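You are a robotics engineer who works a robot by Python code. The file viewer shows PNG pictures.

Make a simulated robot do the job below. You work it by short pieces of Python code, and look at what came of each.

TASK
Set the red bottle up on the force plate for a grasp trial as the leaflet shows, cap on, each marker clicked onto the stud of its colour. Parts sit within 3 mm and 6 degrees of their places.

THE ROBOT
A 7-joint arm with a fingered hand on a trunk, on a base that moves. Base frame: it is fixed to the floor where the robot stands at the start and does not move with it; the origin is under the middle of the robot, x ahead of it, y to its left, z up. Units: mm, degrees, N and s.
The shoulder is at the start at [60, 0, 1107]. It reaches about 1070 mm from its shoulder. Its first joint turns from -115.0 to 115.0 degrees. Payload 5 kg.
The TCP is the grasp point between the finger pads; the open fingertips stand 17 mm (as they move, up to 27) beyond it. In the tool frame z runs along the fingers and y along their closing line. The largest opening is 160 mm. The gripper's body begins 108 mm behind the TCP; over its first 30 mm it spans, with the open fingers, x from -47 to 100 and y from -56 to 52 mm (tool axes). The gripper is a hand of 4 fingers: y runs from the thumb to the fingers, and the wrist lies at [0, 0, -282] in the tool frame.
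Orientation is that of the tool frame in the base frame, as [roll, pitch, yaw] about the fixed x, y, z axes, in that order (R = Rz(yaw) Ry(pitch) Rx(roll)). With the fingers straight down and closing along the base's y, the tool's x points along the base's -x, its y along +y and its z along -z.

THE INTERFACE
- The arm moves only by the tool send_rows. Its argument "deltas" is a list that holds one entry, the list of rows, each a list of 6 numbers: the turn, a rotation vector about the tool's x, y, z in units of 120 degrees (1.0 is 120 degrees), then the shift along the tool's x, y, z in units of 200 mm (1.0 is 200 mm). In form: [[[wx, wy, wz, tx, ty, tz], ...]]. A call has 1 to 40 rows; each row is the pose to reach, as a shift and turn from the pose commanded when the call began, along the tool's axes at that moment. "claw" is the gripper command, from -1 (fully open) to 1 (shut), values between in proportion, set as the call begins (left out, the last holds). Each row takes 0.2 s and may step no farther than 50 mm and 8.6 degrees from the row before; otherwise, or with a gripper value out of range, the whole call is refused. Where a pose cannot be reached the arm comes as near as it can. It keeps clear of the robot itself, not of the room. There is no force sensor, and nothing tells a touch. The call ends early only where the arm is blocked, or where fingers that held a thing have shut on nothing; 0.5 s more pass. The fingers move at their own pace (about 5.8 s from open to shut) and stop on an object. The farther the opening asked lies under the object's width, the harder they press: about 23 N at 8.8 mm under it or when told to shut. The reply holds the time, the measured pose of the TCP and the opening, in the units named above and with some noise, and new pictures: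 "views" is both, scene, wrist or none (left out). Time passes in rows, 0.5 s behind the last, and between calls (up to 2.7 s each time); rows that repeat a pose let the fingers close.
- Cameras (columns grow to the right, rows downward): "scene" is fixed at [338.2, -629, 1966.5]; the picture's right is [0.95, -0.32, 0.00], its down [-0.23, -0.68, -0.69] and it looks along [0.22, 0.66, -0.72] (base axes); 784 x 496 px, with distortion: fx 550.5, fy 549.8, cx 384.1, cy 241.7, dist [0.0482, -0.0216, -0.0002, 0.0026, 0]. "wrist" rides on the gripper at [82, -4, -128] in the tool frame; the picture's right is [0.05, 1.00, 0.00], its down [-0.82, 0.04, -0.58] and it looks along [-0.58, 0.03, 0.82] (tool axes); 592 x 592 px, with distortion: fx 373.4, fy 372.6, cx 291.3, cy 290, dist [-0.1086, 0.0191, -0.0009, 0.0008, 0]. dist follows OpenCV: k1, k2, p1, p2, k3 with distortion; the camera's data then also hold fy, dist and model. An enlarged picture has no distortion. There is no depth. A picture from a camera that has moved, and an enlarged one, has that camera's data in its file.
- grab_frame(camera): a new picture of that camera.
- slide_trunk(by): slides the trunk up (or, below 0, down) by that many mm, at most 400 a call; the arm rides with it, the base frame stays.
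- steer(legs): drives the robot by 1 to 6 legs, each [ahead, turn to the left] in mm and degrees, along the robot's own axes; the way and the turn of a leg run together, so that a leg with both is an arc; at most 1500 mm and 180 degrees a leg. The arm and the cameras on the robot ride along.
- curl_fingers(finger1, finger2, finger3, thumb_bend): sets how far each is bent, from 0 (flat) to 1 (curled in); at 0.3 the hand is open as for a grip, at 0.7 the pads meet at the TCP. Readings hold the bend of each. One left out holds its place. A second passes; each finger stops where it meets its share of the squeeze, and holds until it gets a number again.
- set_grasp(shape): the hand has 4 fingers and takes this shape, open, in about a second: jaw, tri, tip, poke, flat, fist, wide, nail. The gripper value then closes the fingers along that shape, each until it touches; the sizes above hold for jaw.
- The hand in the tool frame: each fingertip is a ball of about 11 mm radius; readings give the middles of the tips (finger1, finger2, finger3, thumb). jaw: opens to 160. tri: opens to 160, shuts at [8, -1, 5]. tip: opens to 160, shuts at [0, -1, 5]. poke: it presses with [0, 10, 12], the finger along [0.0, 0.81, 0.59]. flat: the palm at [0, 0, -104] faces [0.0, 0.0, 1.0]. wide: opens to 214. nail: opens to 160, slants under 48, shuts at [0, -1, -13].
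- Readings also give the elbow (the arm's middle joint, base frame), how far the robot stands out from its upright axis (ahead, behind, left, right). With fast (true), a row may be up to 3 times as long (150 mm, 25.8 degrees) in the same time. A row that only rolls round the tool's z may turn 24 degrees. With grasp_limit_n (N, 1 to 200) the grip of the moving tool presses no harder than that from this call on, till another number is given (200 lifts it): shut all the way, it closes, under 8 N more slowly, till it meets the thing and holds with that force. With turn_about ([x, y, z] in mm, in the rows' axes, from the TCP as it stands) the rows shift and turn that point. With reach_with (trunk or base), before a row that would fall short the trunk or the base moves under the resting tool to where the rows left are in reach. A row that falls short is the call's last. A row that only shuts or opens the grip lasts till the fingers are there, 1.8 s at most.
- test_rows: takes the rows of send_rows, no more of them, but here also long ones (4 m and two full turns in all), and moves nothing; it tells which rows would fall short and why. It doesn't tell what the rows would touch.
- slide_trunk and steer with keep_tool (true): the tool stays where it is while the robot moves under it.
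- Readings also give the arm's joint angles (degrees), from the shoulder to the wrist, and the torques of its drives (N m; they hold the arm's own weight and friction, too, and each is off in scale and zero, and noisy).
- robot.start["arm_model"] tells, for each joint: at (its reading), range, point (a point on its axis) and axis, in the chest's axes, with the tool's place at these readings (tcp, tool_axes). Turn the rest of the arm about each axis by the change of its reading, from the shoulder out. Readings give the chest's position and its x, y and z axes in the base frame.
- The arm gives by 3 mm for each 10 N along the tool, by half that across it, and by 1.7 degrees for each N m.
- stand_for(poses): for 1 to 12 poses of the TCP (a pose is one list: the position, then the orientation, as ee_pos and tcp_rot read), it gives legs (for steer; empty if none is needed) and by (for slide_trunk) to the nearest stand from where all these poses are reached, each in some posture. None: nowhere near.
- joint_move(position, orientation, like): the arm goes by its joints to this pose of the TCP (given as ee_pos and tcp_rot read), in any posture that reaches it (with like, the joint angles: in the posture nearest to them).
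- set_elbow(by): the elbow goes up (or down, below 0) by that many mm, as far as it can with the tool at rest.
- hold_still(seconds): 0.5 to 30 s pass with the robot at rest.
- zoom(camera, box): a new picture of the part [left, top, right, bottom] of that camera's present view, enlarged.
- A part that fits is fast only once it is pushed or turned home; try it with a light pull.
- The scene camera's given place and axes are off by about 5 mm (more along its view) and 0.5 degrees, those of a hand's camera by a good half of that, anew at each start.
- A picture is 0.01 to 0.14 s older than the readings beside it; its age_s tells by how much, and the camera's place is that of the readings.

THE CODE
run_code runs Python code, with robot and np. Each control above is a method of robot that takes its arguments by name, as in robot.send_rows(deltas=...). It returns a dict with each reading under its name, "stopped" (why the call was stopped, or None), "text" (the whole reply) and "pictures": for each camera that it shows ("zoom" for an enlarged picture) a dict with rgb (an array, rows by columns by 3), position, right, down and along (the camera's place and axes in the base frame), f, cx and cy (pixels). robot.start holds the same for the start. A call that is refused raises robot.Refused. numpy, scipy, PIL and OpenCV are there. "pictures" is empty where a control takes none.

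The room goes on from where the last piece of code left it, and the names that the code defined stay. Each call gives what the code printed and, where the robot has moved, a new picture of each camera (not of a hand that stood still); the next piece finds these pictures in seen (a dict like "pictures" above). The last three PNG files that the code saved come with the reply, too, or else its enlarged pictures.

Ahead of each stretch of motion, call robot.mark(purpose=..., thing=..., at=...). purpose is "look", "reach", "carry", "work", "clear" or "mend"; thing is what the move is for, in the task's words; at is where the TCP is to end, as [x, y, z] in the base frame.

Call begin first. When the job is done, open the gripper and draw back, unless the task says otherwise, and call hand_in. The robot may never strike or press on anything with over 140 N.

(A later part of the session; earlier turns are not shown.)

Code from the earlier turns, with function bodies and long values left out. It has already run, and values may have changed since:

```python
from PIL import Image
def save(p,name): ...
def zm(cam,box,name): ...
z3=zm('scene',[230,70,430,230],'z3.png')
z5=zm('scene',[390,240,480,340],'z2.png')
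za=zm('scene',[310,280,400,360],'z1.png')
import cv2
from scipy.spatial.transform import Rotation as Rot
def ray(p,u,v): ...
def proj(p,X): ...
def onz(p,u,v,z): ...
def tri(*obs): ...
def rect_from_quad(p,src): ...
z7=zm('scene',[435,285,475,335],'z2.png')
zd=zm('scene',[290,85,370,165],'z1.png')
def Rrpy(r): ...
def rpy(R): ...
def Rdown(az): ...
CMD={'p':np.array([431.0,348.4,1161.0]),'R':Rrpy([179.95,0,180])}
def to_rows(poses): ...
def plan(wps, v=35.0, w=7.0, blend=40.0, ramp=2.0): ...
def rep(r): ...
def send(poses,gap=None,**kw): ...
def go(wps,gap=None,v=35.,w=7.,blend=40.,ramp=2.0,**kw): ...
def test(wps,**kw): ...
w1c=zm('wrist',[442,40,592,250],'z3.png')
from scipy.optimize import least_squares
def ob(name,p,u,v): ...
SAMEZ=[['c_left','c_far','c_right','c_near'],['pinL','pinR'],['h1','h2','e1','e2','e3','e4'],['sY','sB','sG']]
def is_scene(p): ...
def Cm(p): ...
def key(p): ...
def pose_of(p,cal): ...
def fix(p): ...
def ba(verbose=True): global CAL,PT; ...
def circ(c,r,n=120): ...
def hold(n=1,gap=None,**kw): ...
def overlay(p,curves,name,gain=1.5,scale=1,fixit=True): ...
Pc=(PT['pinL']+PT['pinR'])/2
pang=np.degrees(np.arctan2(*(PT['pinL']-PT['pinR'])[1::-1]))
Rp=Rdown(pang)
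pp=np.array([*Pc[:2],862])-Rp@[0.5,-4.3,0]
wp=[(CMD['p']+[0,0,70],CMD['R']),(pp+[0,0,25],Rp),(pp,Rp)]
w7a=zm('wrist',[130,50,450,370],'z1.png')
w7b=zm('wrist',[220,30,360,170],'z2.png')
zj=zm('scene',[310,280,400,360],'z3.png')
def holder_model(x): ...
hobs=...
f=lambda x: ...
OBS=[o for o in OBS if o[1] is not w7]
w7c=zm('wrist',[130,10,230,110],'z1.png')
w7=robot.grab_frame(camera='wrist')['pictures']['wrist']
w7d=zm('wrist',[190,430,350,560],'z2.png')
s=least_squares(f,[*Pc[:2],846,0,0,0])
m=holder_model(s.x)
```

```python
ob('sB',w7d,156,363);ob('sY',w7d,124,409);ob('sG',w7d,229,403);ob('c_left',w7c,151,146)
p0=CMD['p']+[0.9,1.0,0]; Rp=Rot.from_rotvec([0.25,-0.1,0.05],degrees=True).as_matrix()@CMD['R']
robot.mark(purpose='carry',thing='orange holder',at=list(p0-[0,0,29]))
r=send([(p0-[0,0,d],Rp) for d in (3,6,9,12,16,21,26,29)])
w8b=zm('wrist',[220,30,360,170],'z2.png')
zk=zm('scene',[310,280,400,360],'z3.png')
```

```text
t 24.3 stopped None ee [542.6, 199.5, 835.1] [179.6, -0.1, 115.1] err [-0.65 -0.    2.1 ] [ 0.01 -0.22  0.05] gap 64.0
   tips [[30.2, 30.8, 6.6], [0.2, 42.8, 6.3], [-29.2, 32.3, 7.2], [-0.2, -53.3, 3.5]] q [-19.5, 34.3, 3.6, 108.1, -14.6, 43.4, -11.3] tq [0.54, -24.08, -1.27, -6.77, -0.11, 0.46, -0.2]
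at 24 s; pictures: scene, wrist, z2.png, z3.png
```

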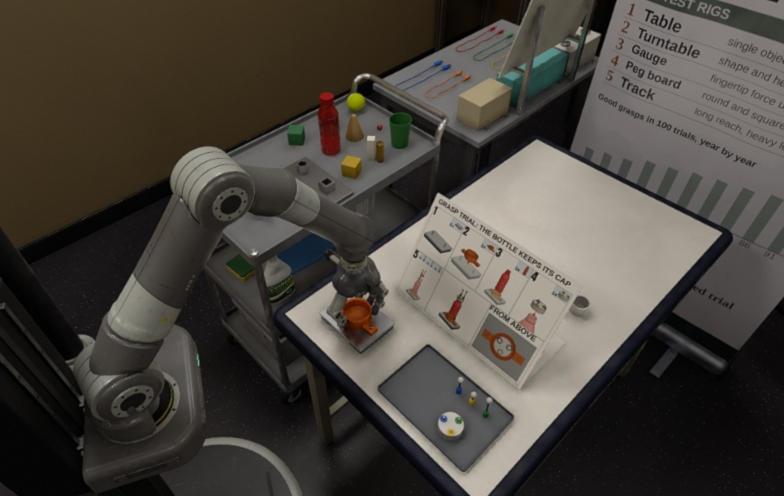

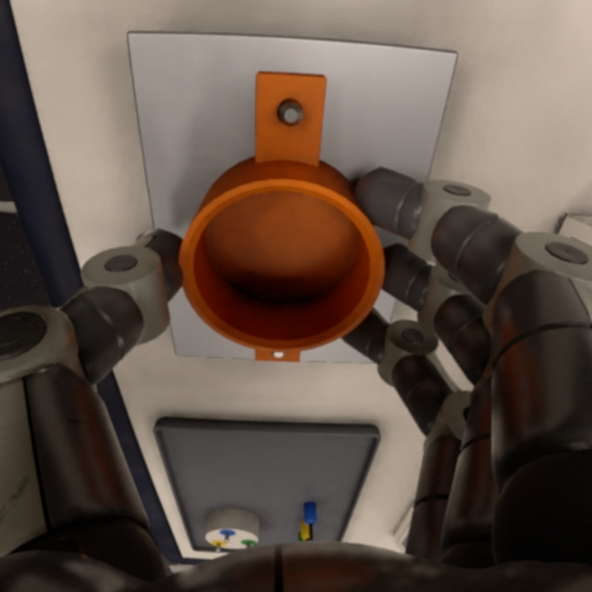

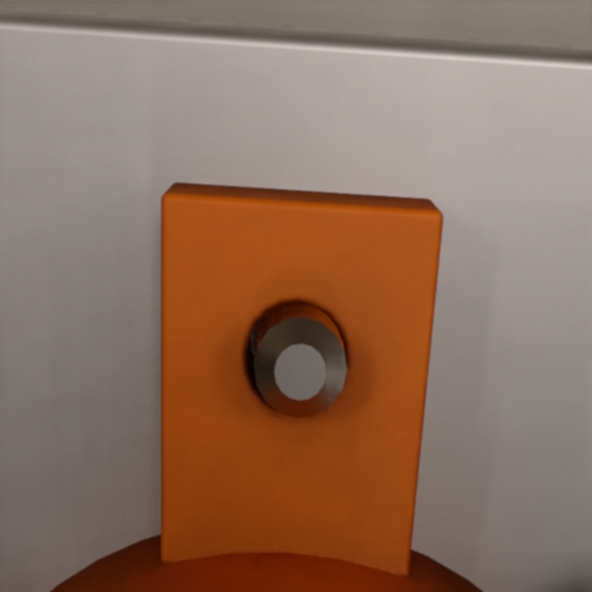

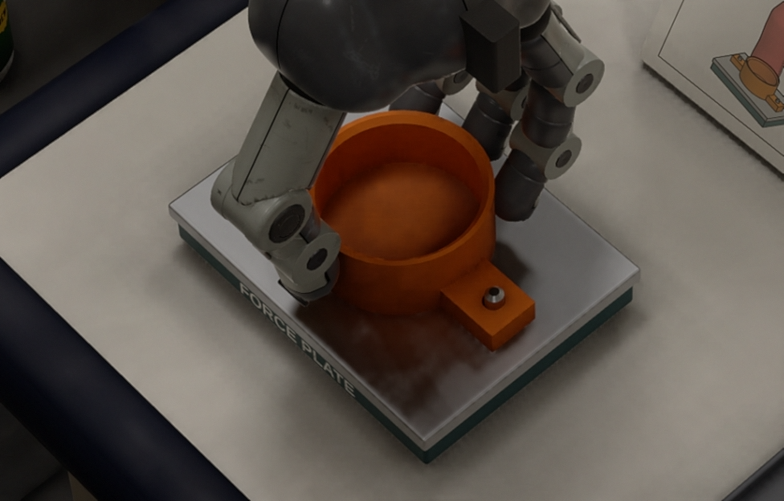

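```python
w8a=zm('wrist',[130,50,450,370],'z1.png')
hobs=[(w8b,162,197,[68,-12,0]),(w8b,442.5,215,[68,12,0]),(zk,491,336,[-68,-12,0]),(zk,535.5,302,[-68,12,0]),(w8a,236.5,569,[-68,-12,0]),(w8a,313,571,[-68,12,0])]
s=least_squares(f,[*Pc[:2],820,0,0,0]); print(s.x,s.fun)
m=holder_model(s.x); print(m([56,0,10])-PT['pinL'],m([-56,0,10])-PT['pinR'])
Pc=(PT['pinL']+PT['pinR'])/2
m0=holder_model(np.array([*Pc[:2],817.4,0,0,0]))
overlay(zk,[circ([*Pc[:2],839.6],39),[m0([-68,y,z]) for y in(-12,12) for z in (0,10)]],'z2.png',scale=2)
def Rside(az,dn):
    a=np.radians(az);d=np.radians(dn)
    z=np.array([np.cos(a)*np.cos(d),np.sin(a)*np.cos(d),-np.sin(d)]); x=np.array([np.cos(a)*np.sin(d),np.sin(a)*np.sin(d),np.cos(d)])
    return np.stack([x,np.cross(z,x),z],1)
for zc_ in (845,850,855): print(zc_,onz(fix(zd),397,402,zc_))
print(robot.stand_for(poses=[[645,855,965,*rpy(Rside(53,20))],[539,197,930,*rpy(Rside(75,20))],[741,-143,810,*rpy(Rdown(205))],[539,197,1100,*rpy(Rdown(205))]])['text'])
zl=zm('scene',[260,85,420,215],'z3.png')
```

```text
[539.47 198.95 817.87  -0.3    1.01  -0.16] [-0.03 -0.39 -0.04  0.38  2.5  -1.34  1.91 -1.21 -2.03 -0.81 -1.28 -0.86]
[  0.81   1.93 -18.24] [  0.57   1.8  -18.57]
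845 [650.38 867.04 845.  ]
850 [648.99 860.41 850.  ]
855 [647.61 853.78 855.  ]
legs: [[0.0, 45.0], [106.1, 0.0], [0.0, -45.0]]
by: 0.0
at 24 s; pictures: scene, wrist, z1.png, z2.png, z3.png
```

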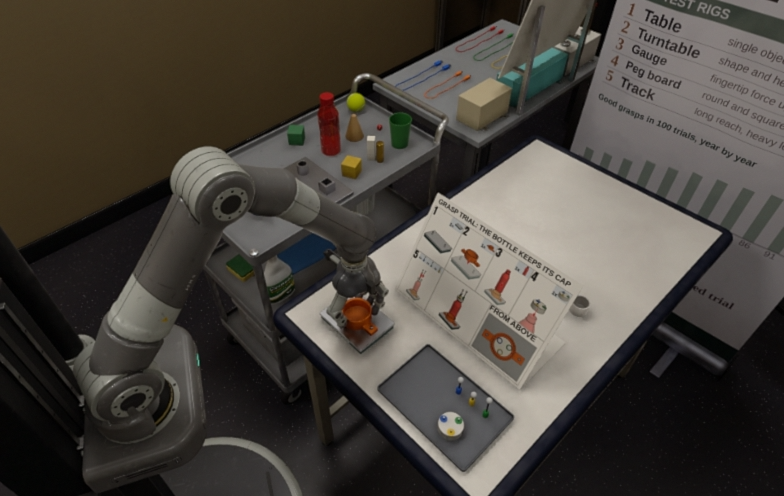

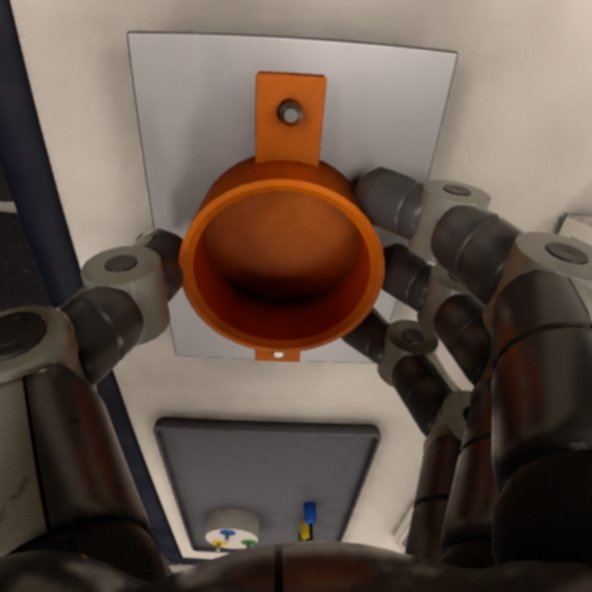

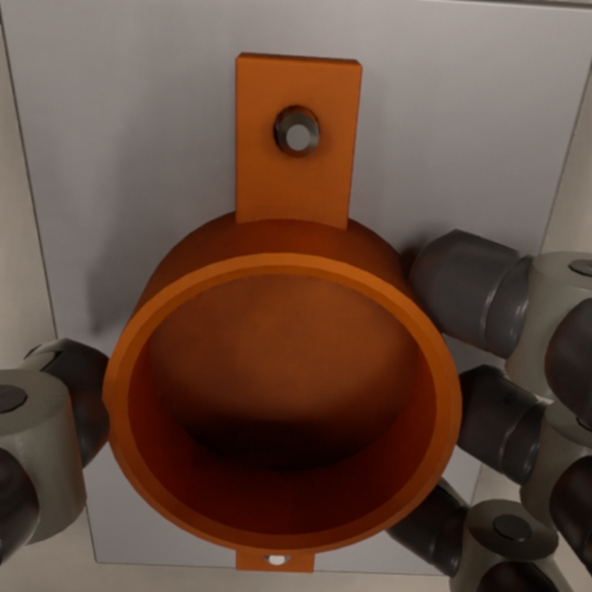

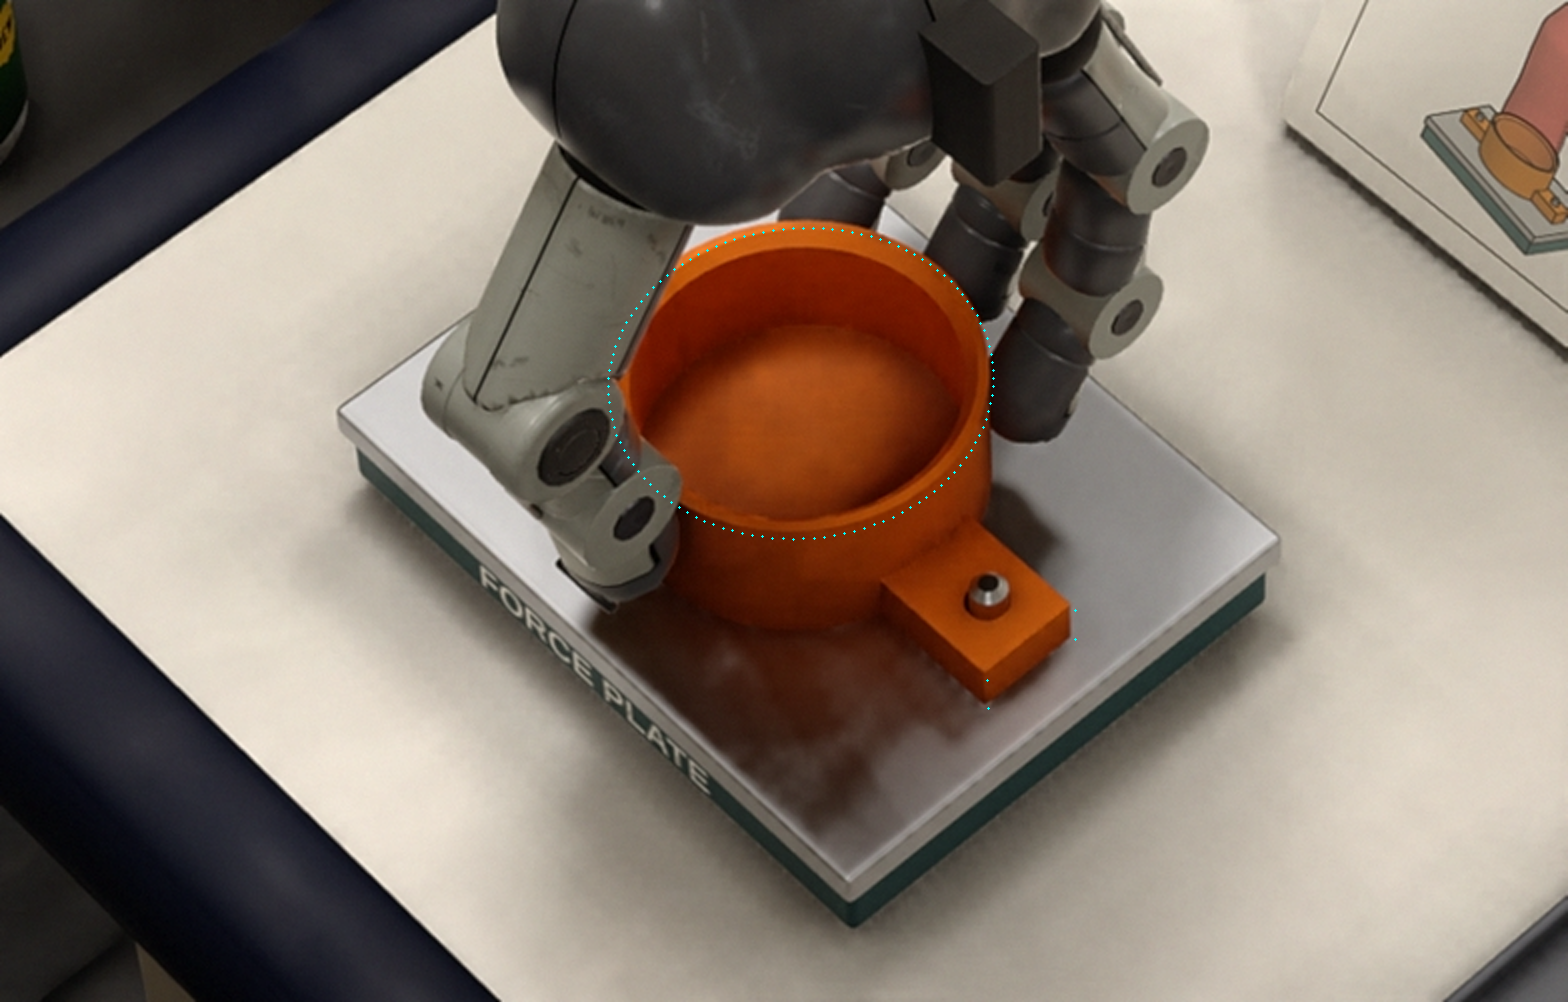

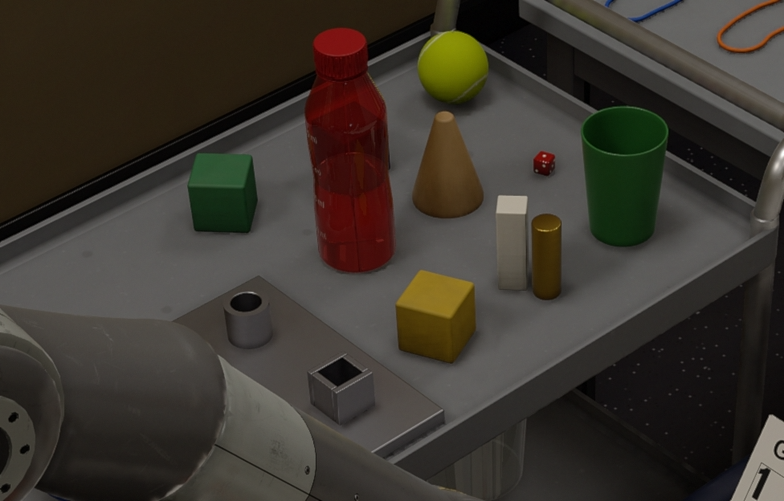

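```python
robot.mark(purpose='work',thing='orange holder',at=list(CMD['p']-[0,0,6]))
p0=CMD['p'].copy()
r=send([(p0-[0,0,d],CMD['R']) for d in (2,4,6)],gap=0,grasp_limit_n=200)
zk2=zm('scene',[310,280,400,360],'z3.png')
w9b=zm('wrist',[220,30,360,170],'z2.png')
a=np.asarray(zk['rgb'])[230:370,420:560];b=np.asarray(zk2['rgb'])[230:370,420:560];c=np.asarray(za['rgb'])[230:370,420:560]
Image.fromarray(np.clip(np.hstack([c,a,b])*1.6,0,255).astype('uint8')).resize((1680,560),Image.BICUBIC).save('z3.png')
overlay(w1c,[circ(PT['pinR']-[0,0,h],4,20) for h in (2,16)],'z1.png',scale=2)
```

```text
t 25.1 stopped None ee [544.2, 199.0, 835.0] [179.6, 0.1, 115.1] err [ 0.95 -0.5   8.  ] [-0.17 -0.3   0.05] gap 63.9
   tips [[30.2, 30.8, 6.6], [0.2, 42.8, 6.3], [-30.4, 31.6, 5.2], [-0.2, -53.3, 3.5]] q [-19.4, 34.6, 3.6, 108.0, -14.6, 43.2, -11.3] tq [-0.79, -18.64, -0.42, -4.71, -0.08, 0.12, -0.16]
at 25 s; pictures: scene, wrist, z2.png, z3.png, z1.png
```

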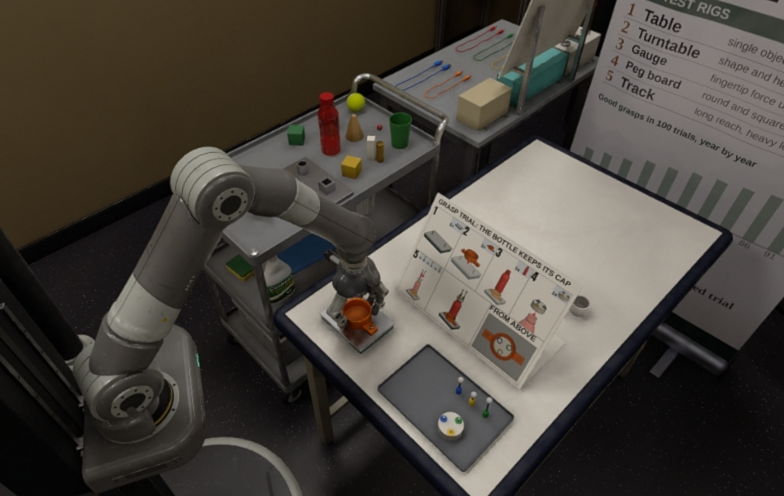

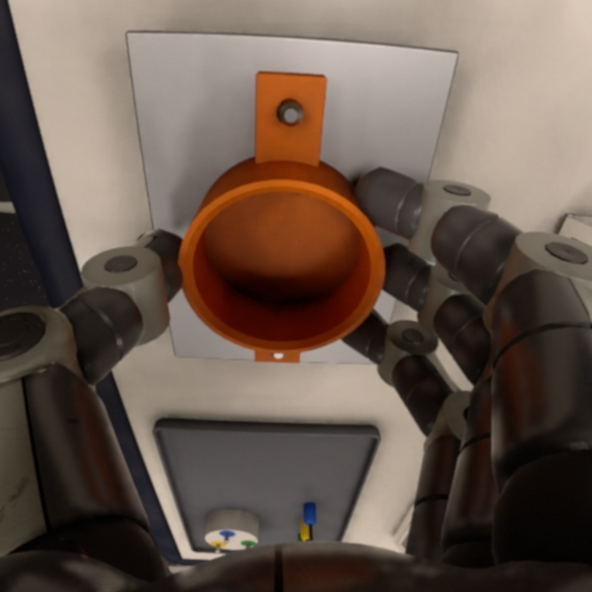

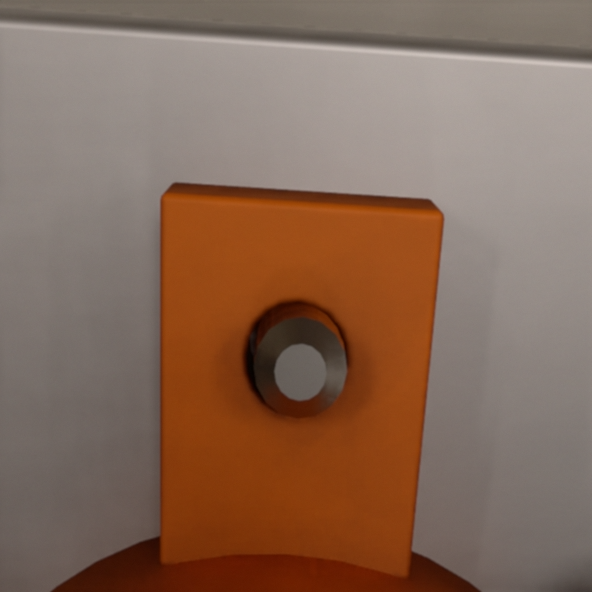

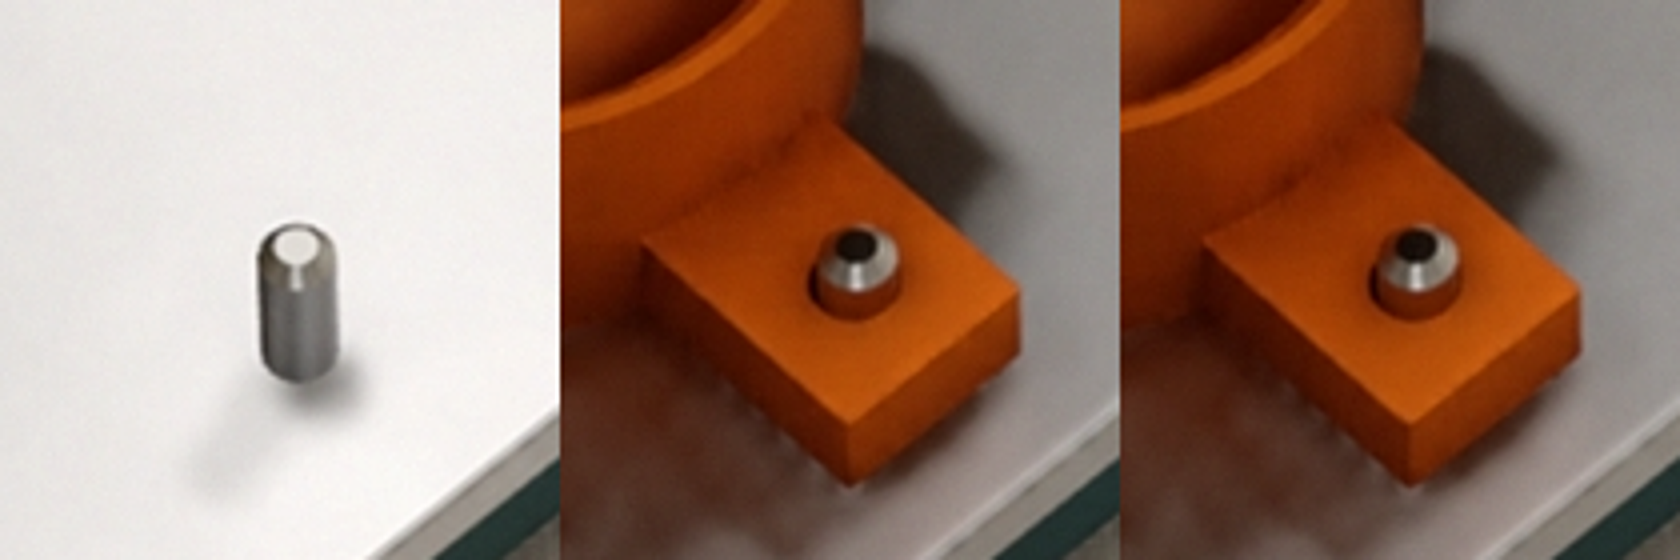

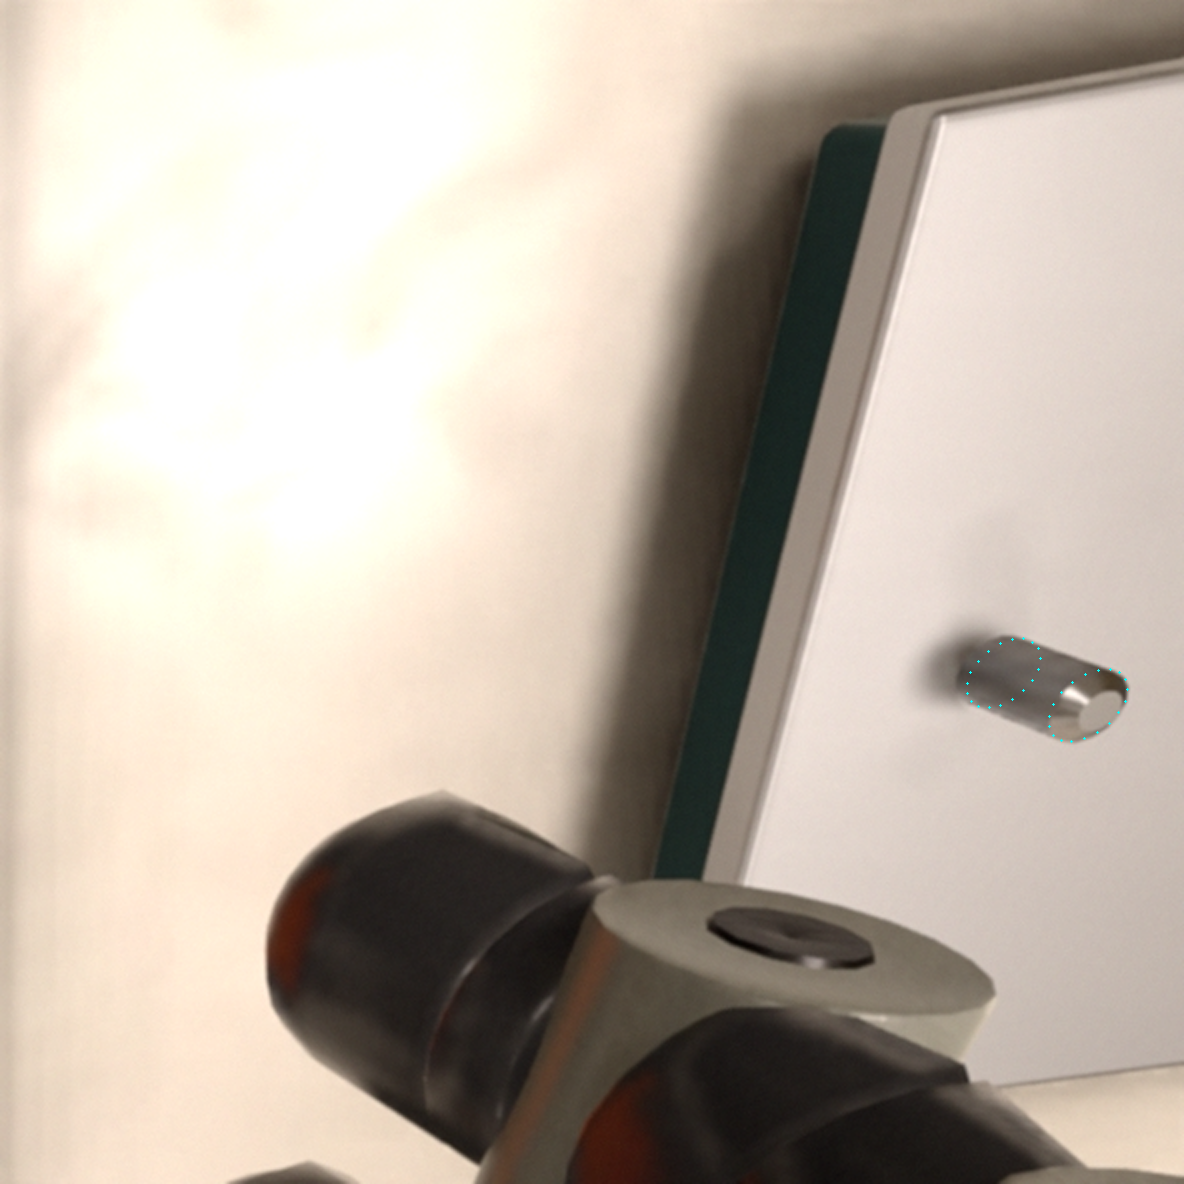

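```python
z9=zm('scene',[420,215,490,285],'z3.png')
# leaflet plane
O=PT['lfB']; up=PT['lfT']-PT['lfB']; up/=np.linalg.norm(up); rt=np.array([np.cos(np.radians(-64.7)),np.sin(np.radians(-64.7)),0]); print(up@rt)
def leaf(p,uv,half,sc):
    q=fix(p); o,d=ray(q,*uv); n=np.cross(rt,up); X=o+d*((O-o)@n)/(d@n)
    g=np.arange(-half*sc,half*sc)/sc; A,Bb=np.meshgrid(g,g)
    W=X+A.reshape(-1,1)*rt-Bb.reshape(-1,1)*up
    m=proj(q,W).reshape(len(g),len(g),2).astype('float32')
    return np.clip(cv2.remap(np.asarray(p['rgb']).astype('uint8'),m[...,0],m[...,1],cv2.INTER_CUBIC)*2.0,0,255).astype('uint8')
Image.fromarray(leaf(z7,(338,345),45,10)).save('z1.png')
Image.fromarray(leaf(z5,(552,120),45,10)).save('z2.png')
```

```text
-0.0018552518404155445
at 25 s; pictures: z3.png, z1.png, z2.png
```

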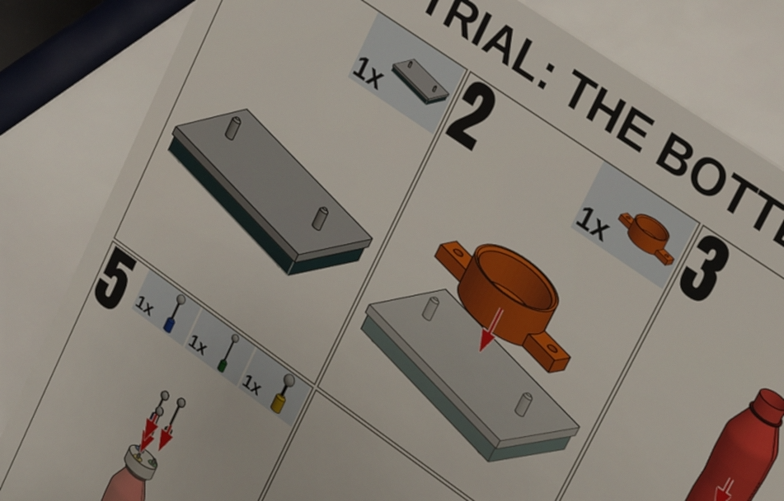

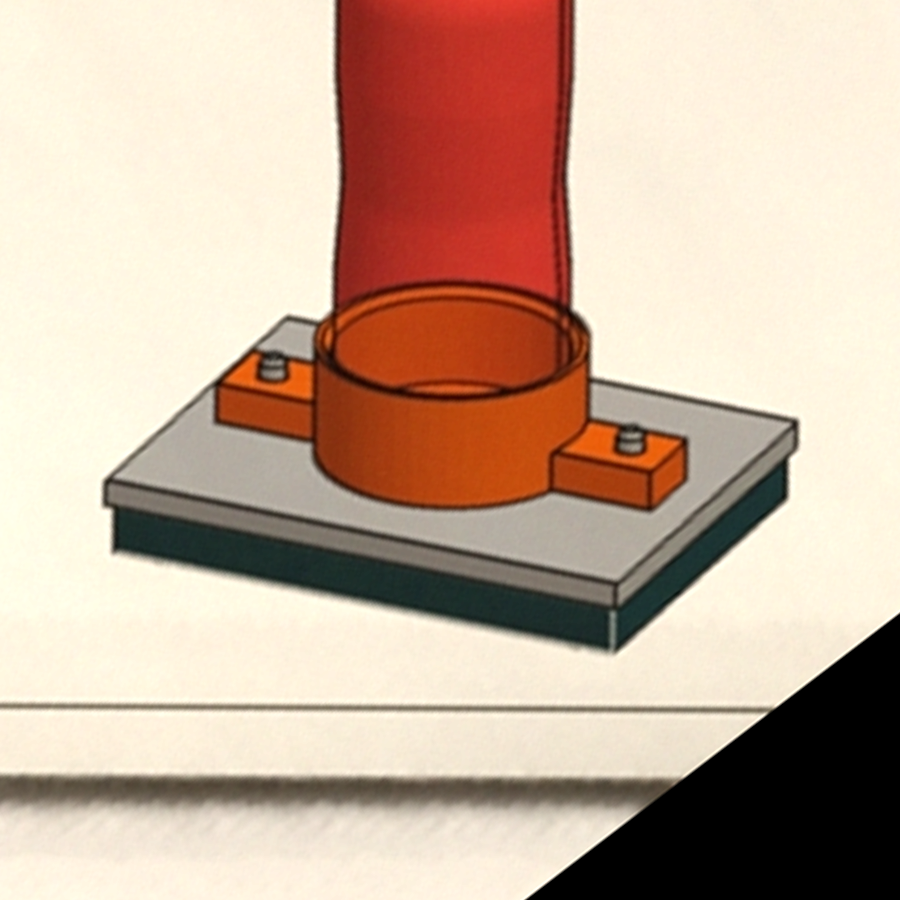

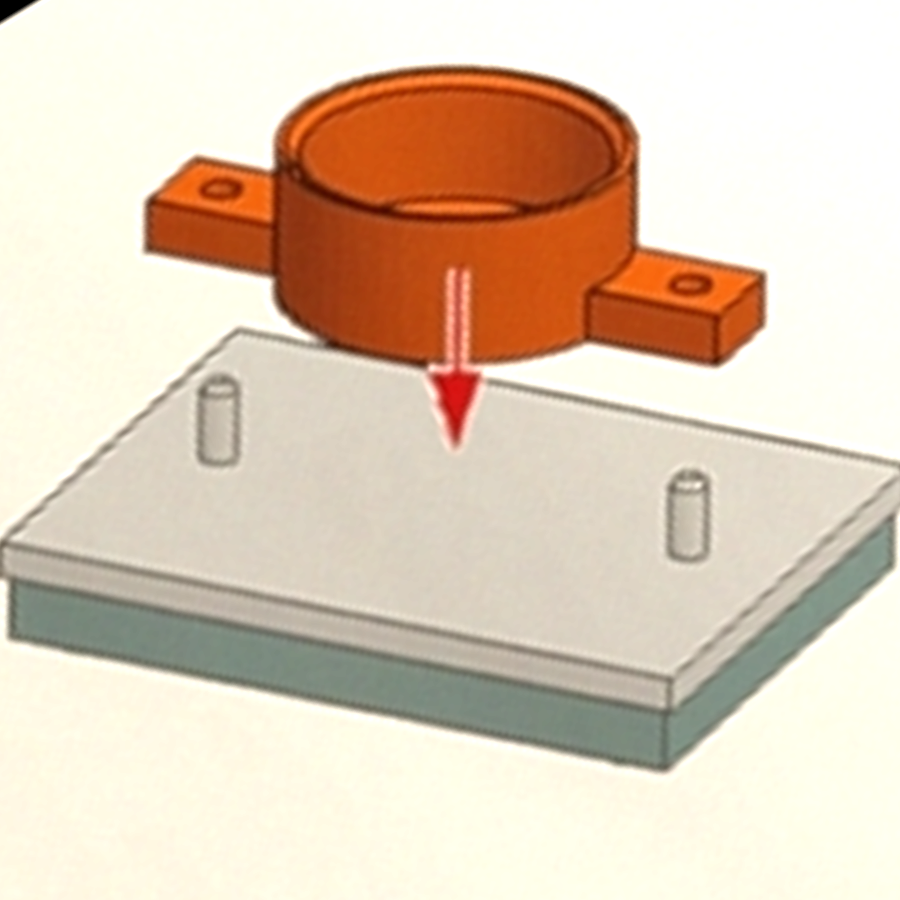

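```python
p0=CMD['p'].copy();R0=CMD['R'].copy()
pre=[(p0+[0,0,d],R0) for d in (5,7,7.5,9)]
CMD['p']=pre[-1][0]
ps=pre+plan([(p0+[0,0,70],R0),([614,290,1090],Rside(27.7,20))],v=30,w=7.5)
CMD['p']=p0
t=robot.test_rows(deltas=[to_rows(ps)]); print(len(ps),t['text'])
if 'every row is in reach' in t['text']:
    robot.mark(purpose='clear',thing='orange holder',at=[614,290,1090])
    r=send(ps,gap=125)
```

```text
22 every row is in reach
fingertips at the last pose, as now bent (base frame): [[642.0, 270.0, 1116.0], [639.0, 255.0, 1088.0], [624.0, 260.0, 1060.0], [592.0, 339.0, 1089.0]]
t 31.1 stopped None ee [614.3, 289.9, 1089.2] [-180.0, -70.2, 27.8] err [ 0.3 -0.1 -0.8] [ 0.09 -0.18  0.1 ] gap 125.8
   tips [[30.7, 73.0, 6.4], [0.0, 73.2, 6.4], [-29.9, 72.9, 7.8], [-0.2, -76.0, 3.2]] q [-59.2, 10.6, -33.5, 135.5, 163.4, 40.5, -90.5] tq [-0.65, -16.27, -2.74, -10.56, 0.29, 1.74, -0.24]
at 31 s; pictures: scene, wrist
```

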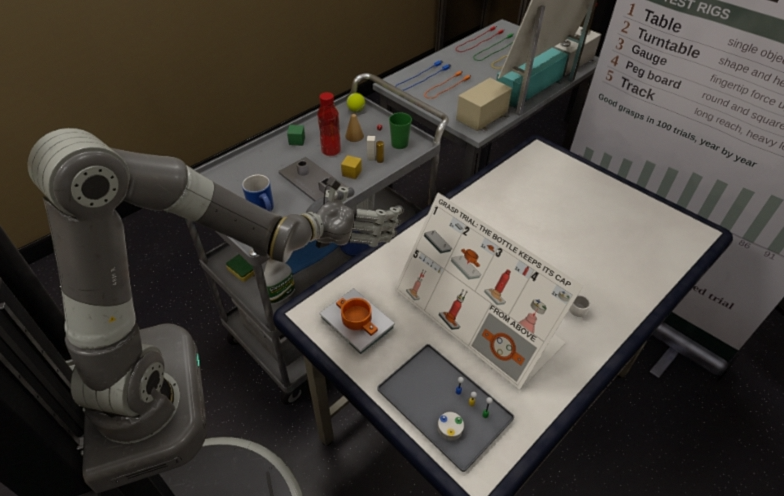

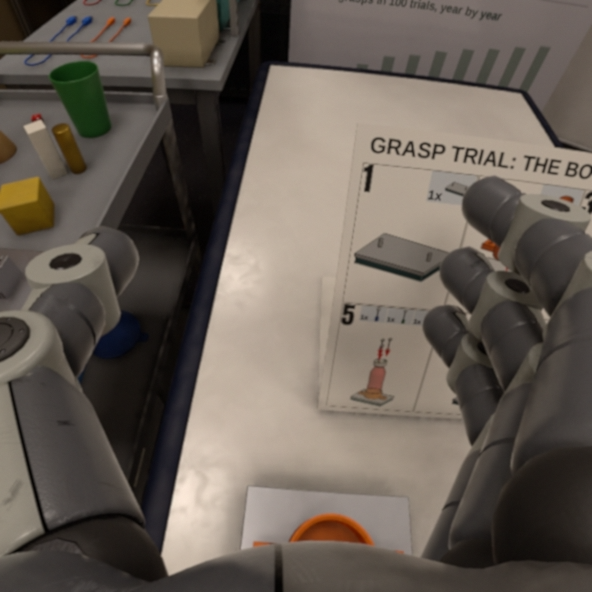

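```python
w10a=zm('wrist',[0,50,190,240],'z1.png')
zm1=zm('scene',[310,280,400,360],'z2.png')
robot.mark(purpose='reach',thing='red bottle',at=[473,581,1090])
r=robot.steer(legs=[[90,30]])
print(r['text'])
```

```text
time_s: 33.1
ee_pos: [473.7, 579.2, 1089.9]
tcp_rot: [179.8, -70.2, 57.9]
finger_gap: 125.8
shape: jaw
bend: [0.39, 0.39, 0.39, 0.39]
fingertips: [[30.7, 73.0, 6.4], [0.0, 73.2, 6.4], [-29.9, 72.9, 7.8], [-0.2, -76.0, 3.2]]
joint angles: [-59.1, 10.6, -33.3, 135.5, 163.5, 40.6, -90.6]
joint torques: [-0.35, -17.16, -2.91, -10.69, 0.11, 1.71, -0.13]
elbow: [159.7, 154.6, 1479.7]
trunk travel left (down, up): [-716.0, 274.0]
robot x, y, heading: [84.7, 23.8, 29.8]
stands out: [680.0, 302.0, 377.0, 345.0]
chest position: [85.4, 22.9, 1106.8]
chest axes: [[0.867, 0.4983, 0.0002], [-0.4983, 0.867, -0.0001], [-0.0002, 0.0, 1.0]]
at 33 s; pictures: scene, wrist, z1.png, z2.png
```

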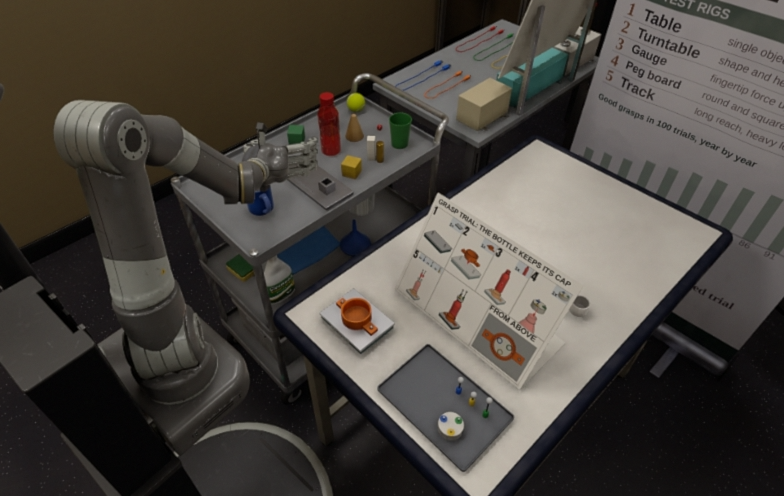

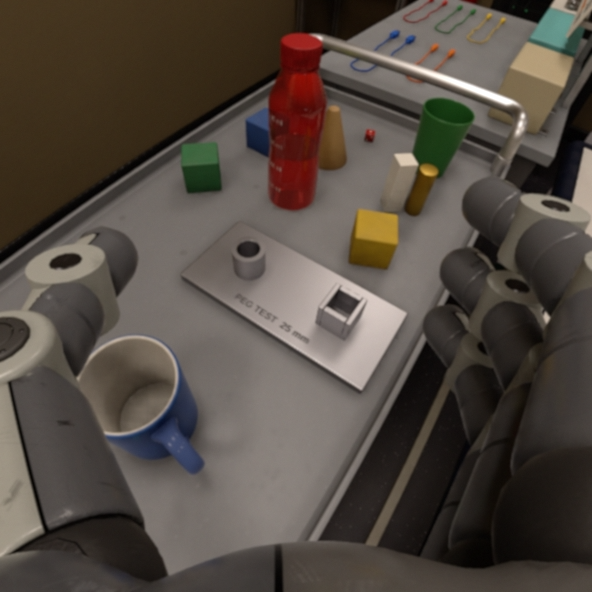

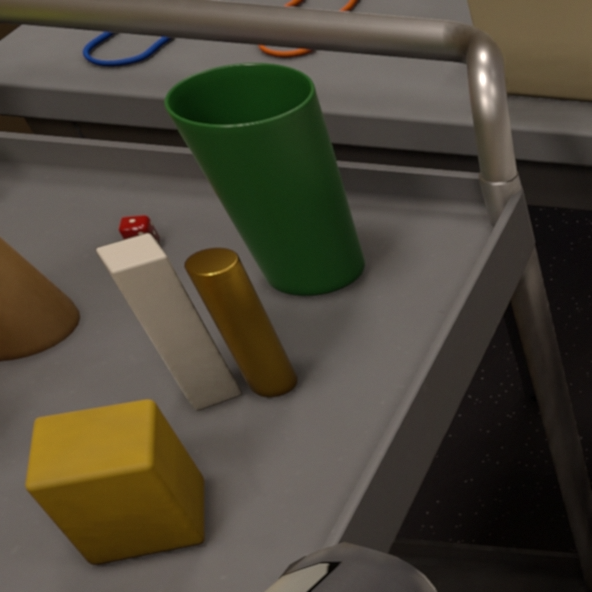

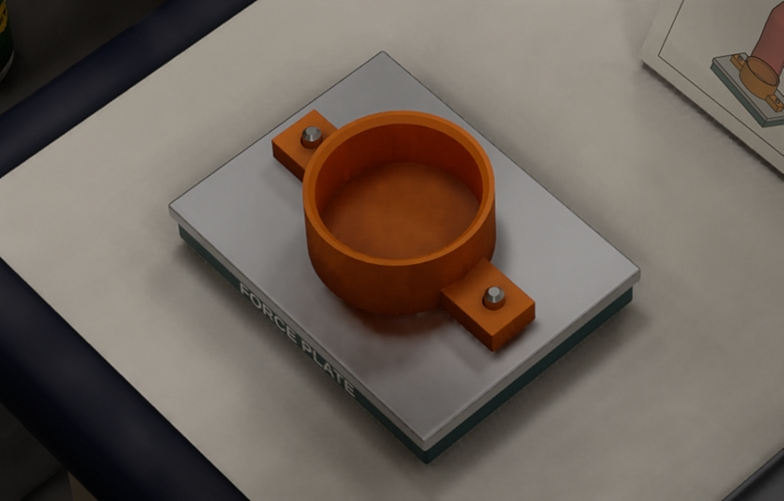

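```python
Rz=Rot.from_euler('z',np.degrees(np.arctan2(.4983,.867)),degrees=True).as_matrix()
CMD['p']=Rz@(CMD['p']-[0,0,0])+[85.6,22.7,0]; CMD['R']=Rz@CMD['R']; rep(r)
w11a=zm('wrist',[200,20,400,220],'z1.png')
w11b=zm('wrist',[170,130,450,410],'z2.png')
zn=zm('scene',[285,125,405,210],'z3.png')
```

```text
t 33.1 stopped None ee [473.7, 579.2, 1089.9] [179.8, -70.2, 57.9] err [ 0.27 -0.89 -0.1 ] [ 0.13 -0.16  0.12] gap 125.8
   tips [[30.7, 73.0, 6.4], [0.0, 73.2, 6.4], [-29.9, 72.9, 7.8], [-0.2, -76.0, 3.2]] q [-59.1, 10.6, -33.3, 135.5, 163.5, 40.6, -90.6] tq [-0.35, -17.16, -2.91, -10.69, 0.11, 1.71, -0.13]
at 33 s; pictures: z1.png, z2.png, z3.png
```

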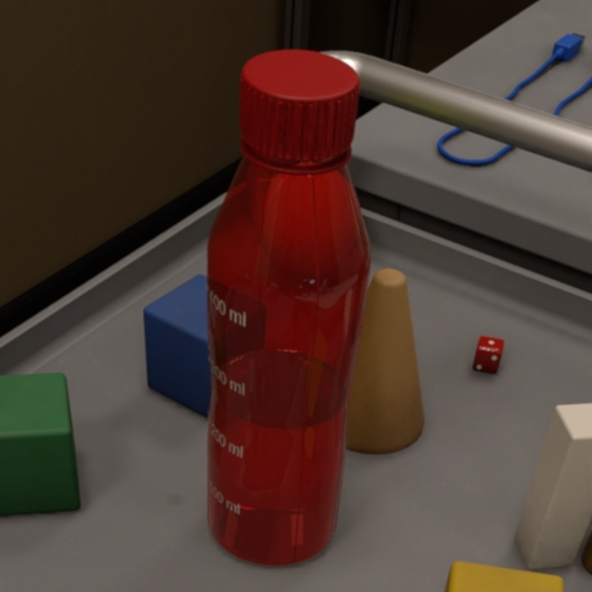

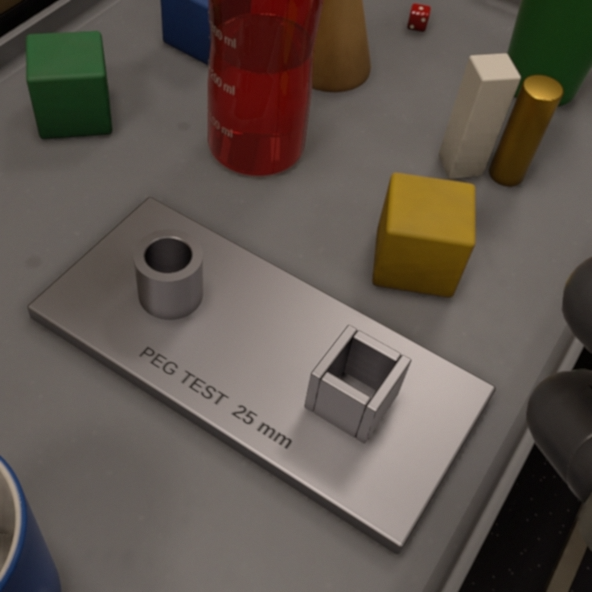

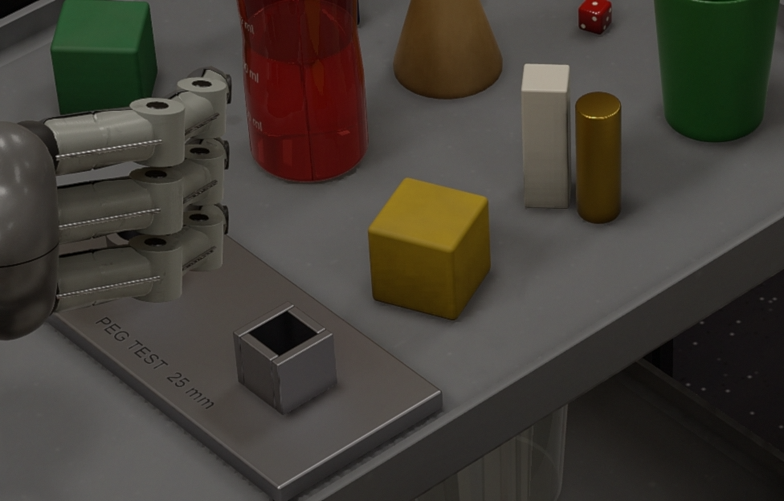

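```python
OBS=[o for o in OBS if not (o[0]=='peg1' and o[1] is z3)]
ob('peg1',zn,280,487);ob('peg1',w11b,401,546)
ob('peg2',zn,441,392);ob('peg2',w11b,494,388)
ob('cap',zd,370.5,68);ob('cap',w11a,300.5,73.5)
ob('cone',zd,540,189);ob('cone',w11a,390,277.5)
ob('brass',zd,705.5,363);ob('brass',w11b,542,88);ob('brass',w10a,212,262)
ob('white',zd,650.5,333);ob('white',w11b,495,67);ob('white',w10a,132,254)
SAMEZ.append(['peg1','peg2'])
ba()
C=PT['cap']
prof=[(0,20),(2,21),(20,21),(60,33),(100,31.5),(150,31.5),(170,33),(195,33),(200,30)]
overlay(w11a,[circ(C-[0,0,h],r_,60) for h,r_ in prof],'z1.png',scale=1.6)
overlay(zd,[circ(C-[0,0,h],r_,60) for h,r_ in prof],'z2.png',scale=1.6)
```

```text
cost 24.667473354844603 scene [-4.   -5.78 -3.31 -0.16  0.13  0.33] [3.44 2.85 2.35 0.1  0.14 0.1 ] 
wrist [-0.72 -0.33  2.61  0.03 -0.05  0.05] [0.63 0.8  0.98 0.09 0.08 0.1 ]
   [-0.04  0.1  -0.01  0.01  0.06 -0.02]
   [ 0.1   0.    0.05 -0.    0.02  0.01]
   [ 0.08  0.25 -0.16 -0.1   0.01  0.01]
   [-0.17 -0.   -0.12  0.02 -0.1  -0.02]
   [ 0.14 -0.19  0.11  0.05 -0.    0.01]
   [-0.12 -0.17  0.15  0.01 -0.    0.02]
E3 [555.12 129.69 845.15] [0.54 0.65 1.17] [0.5, 0.6]
E4 [576.74 139.7  845.03] [0.54 0.62 1.17] [0.2, 0.3]
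bB [706.44 -70.65 842.46] [0.75 0.55 1.26] [0.1, 0.3, 0.2]
bY [ 723.06 -107.01  828.7 ] [0.75 0.59 1.25] [0.4, 0.4, 0.4, 0.2]
brass [786.26 743.46 924.05] [1.35 1.57 1.53] [0.6, 0.4, 0.6]
c_far [558.65 293.95 807.71] [0.57 0.6  1.16] [0.7, 1.0, 0.7]
c_left [451.45 244.01 807.68] [0.58 0.68 1.16] [0.8, 1.7, 0.3]
c_near [517.9   99.99 807.71] [0.55 0.63 1.15] [0.5, 0.5, 0.2, 0.6]
c_right [625.68 149.61 807.75] [0.6  0.57 1.16] [0.6, 0.8]
cap [ 649.65  849.34 1059.35] [1.38 2.1  1.39] [0.3, 0.2]
cone [746.26 900.58 937.39] [1.67 2.49 1.94] [0.4, 0.4]
e1 [565.79 -26.66 797.76] [0.6  0.61 1.29] [1.5, 0.2, 2.2]
e2 [571.33 -50.01 797.9 ] [0.61 0.62 1.28] [0.3, 0.0, 0.4]
e3 [698.71   3.64 797.85] [0.66 0.59 1.29] [1.4, 1.1]
e4 [703.88 -19.48 797.9 ] [0.68 0.56 1.29] [0.6, 0.6]
h1 [580.11 -35.63 797.94] [0.6  0.61 1.28] [0.8, 0.8, 0.2]
h2 [689.62 -10.62 797.88] [0.65 0.56 1.29] [0.5, 0.5]
lfB [669.59 269.97 784.92] [1.07 0.73 1.8 ] [0.0, 0.0]
lfT [ 804.5   334.05 1047.83] [1.29 0.71 1.23] [0.1, 0.1]
peg1 [558.36 569.19 863.71] [0.87 0.88 1.48] [2.3, 1.5, 0.2]
peg2 [656.13 613.33 863.69] [1.02 1.07 1.48] [0.3, 0.3]
pinL [514.82 247.95 826.49] [0.52 0.61 1.14] [0.6, 0.0, 0.1]
pinR [562.03 146.02 826.54] [0.52 0.6  1.14] [0.4, 0.4, 0.2]
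sB [ 641.68 -129.56  816.14] [0.68 0.64 1.25] [0.2, 0.5, 0.4, 1.0]
sG [ 671.5  -143.59  816.25] [0.71 0.65 1.25] [0.3, 0.2, 0.3, 0.3]
sY [ 644.43 -162.35  816.26] [0.72 0.69 1.26] [0.2, 0.5, 0.6, 0.4]
white [764.16 765.84 932.08] [1.34 1.64 1.53] [0.2, 0.3, 0.4]
at 33 s; pictures: z1.png, z2.png
```

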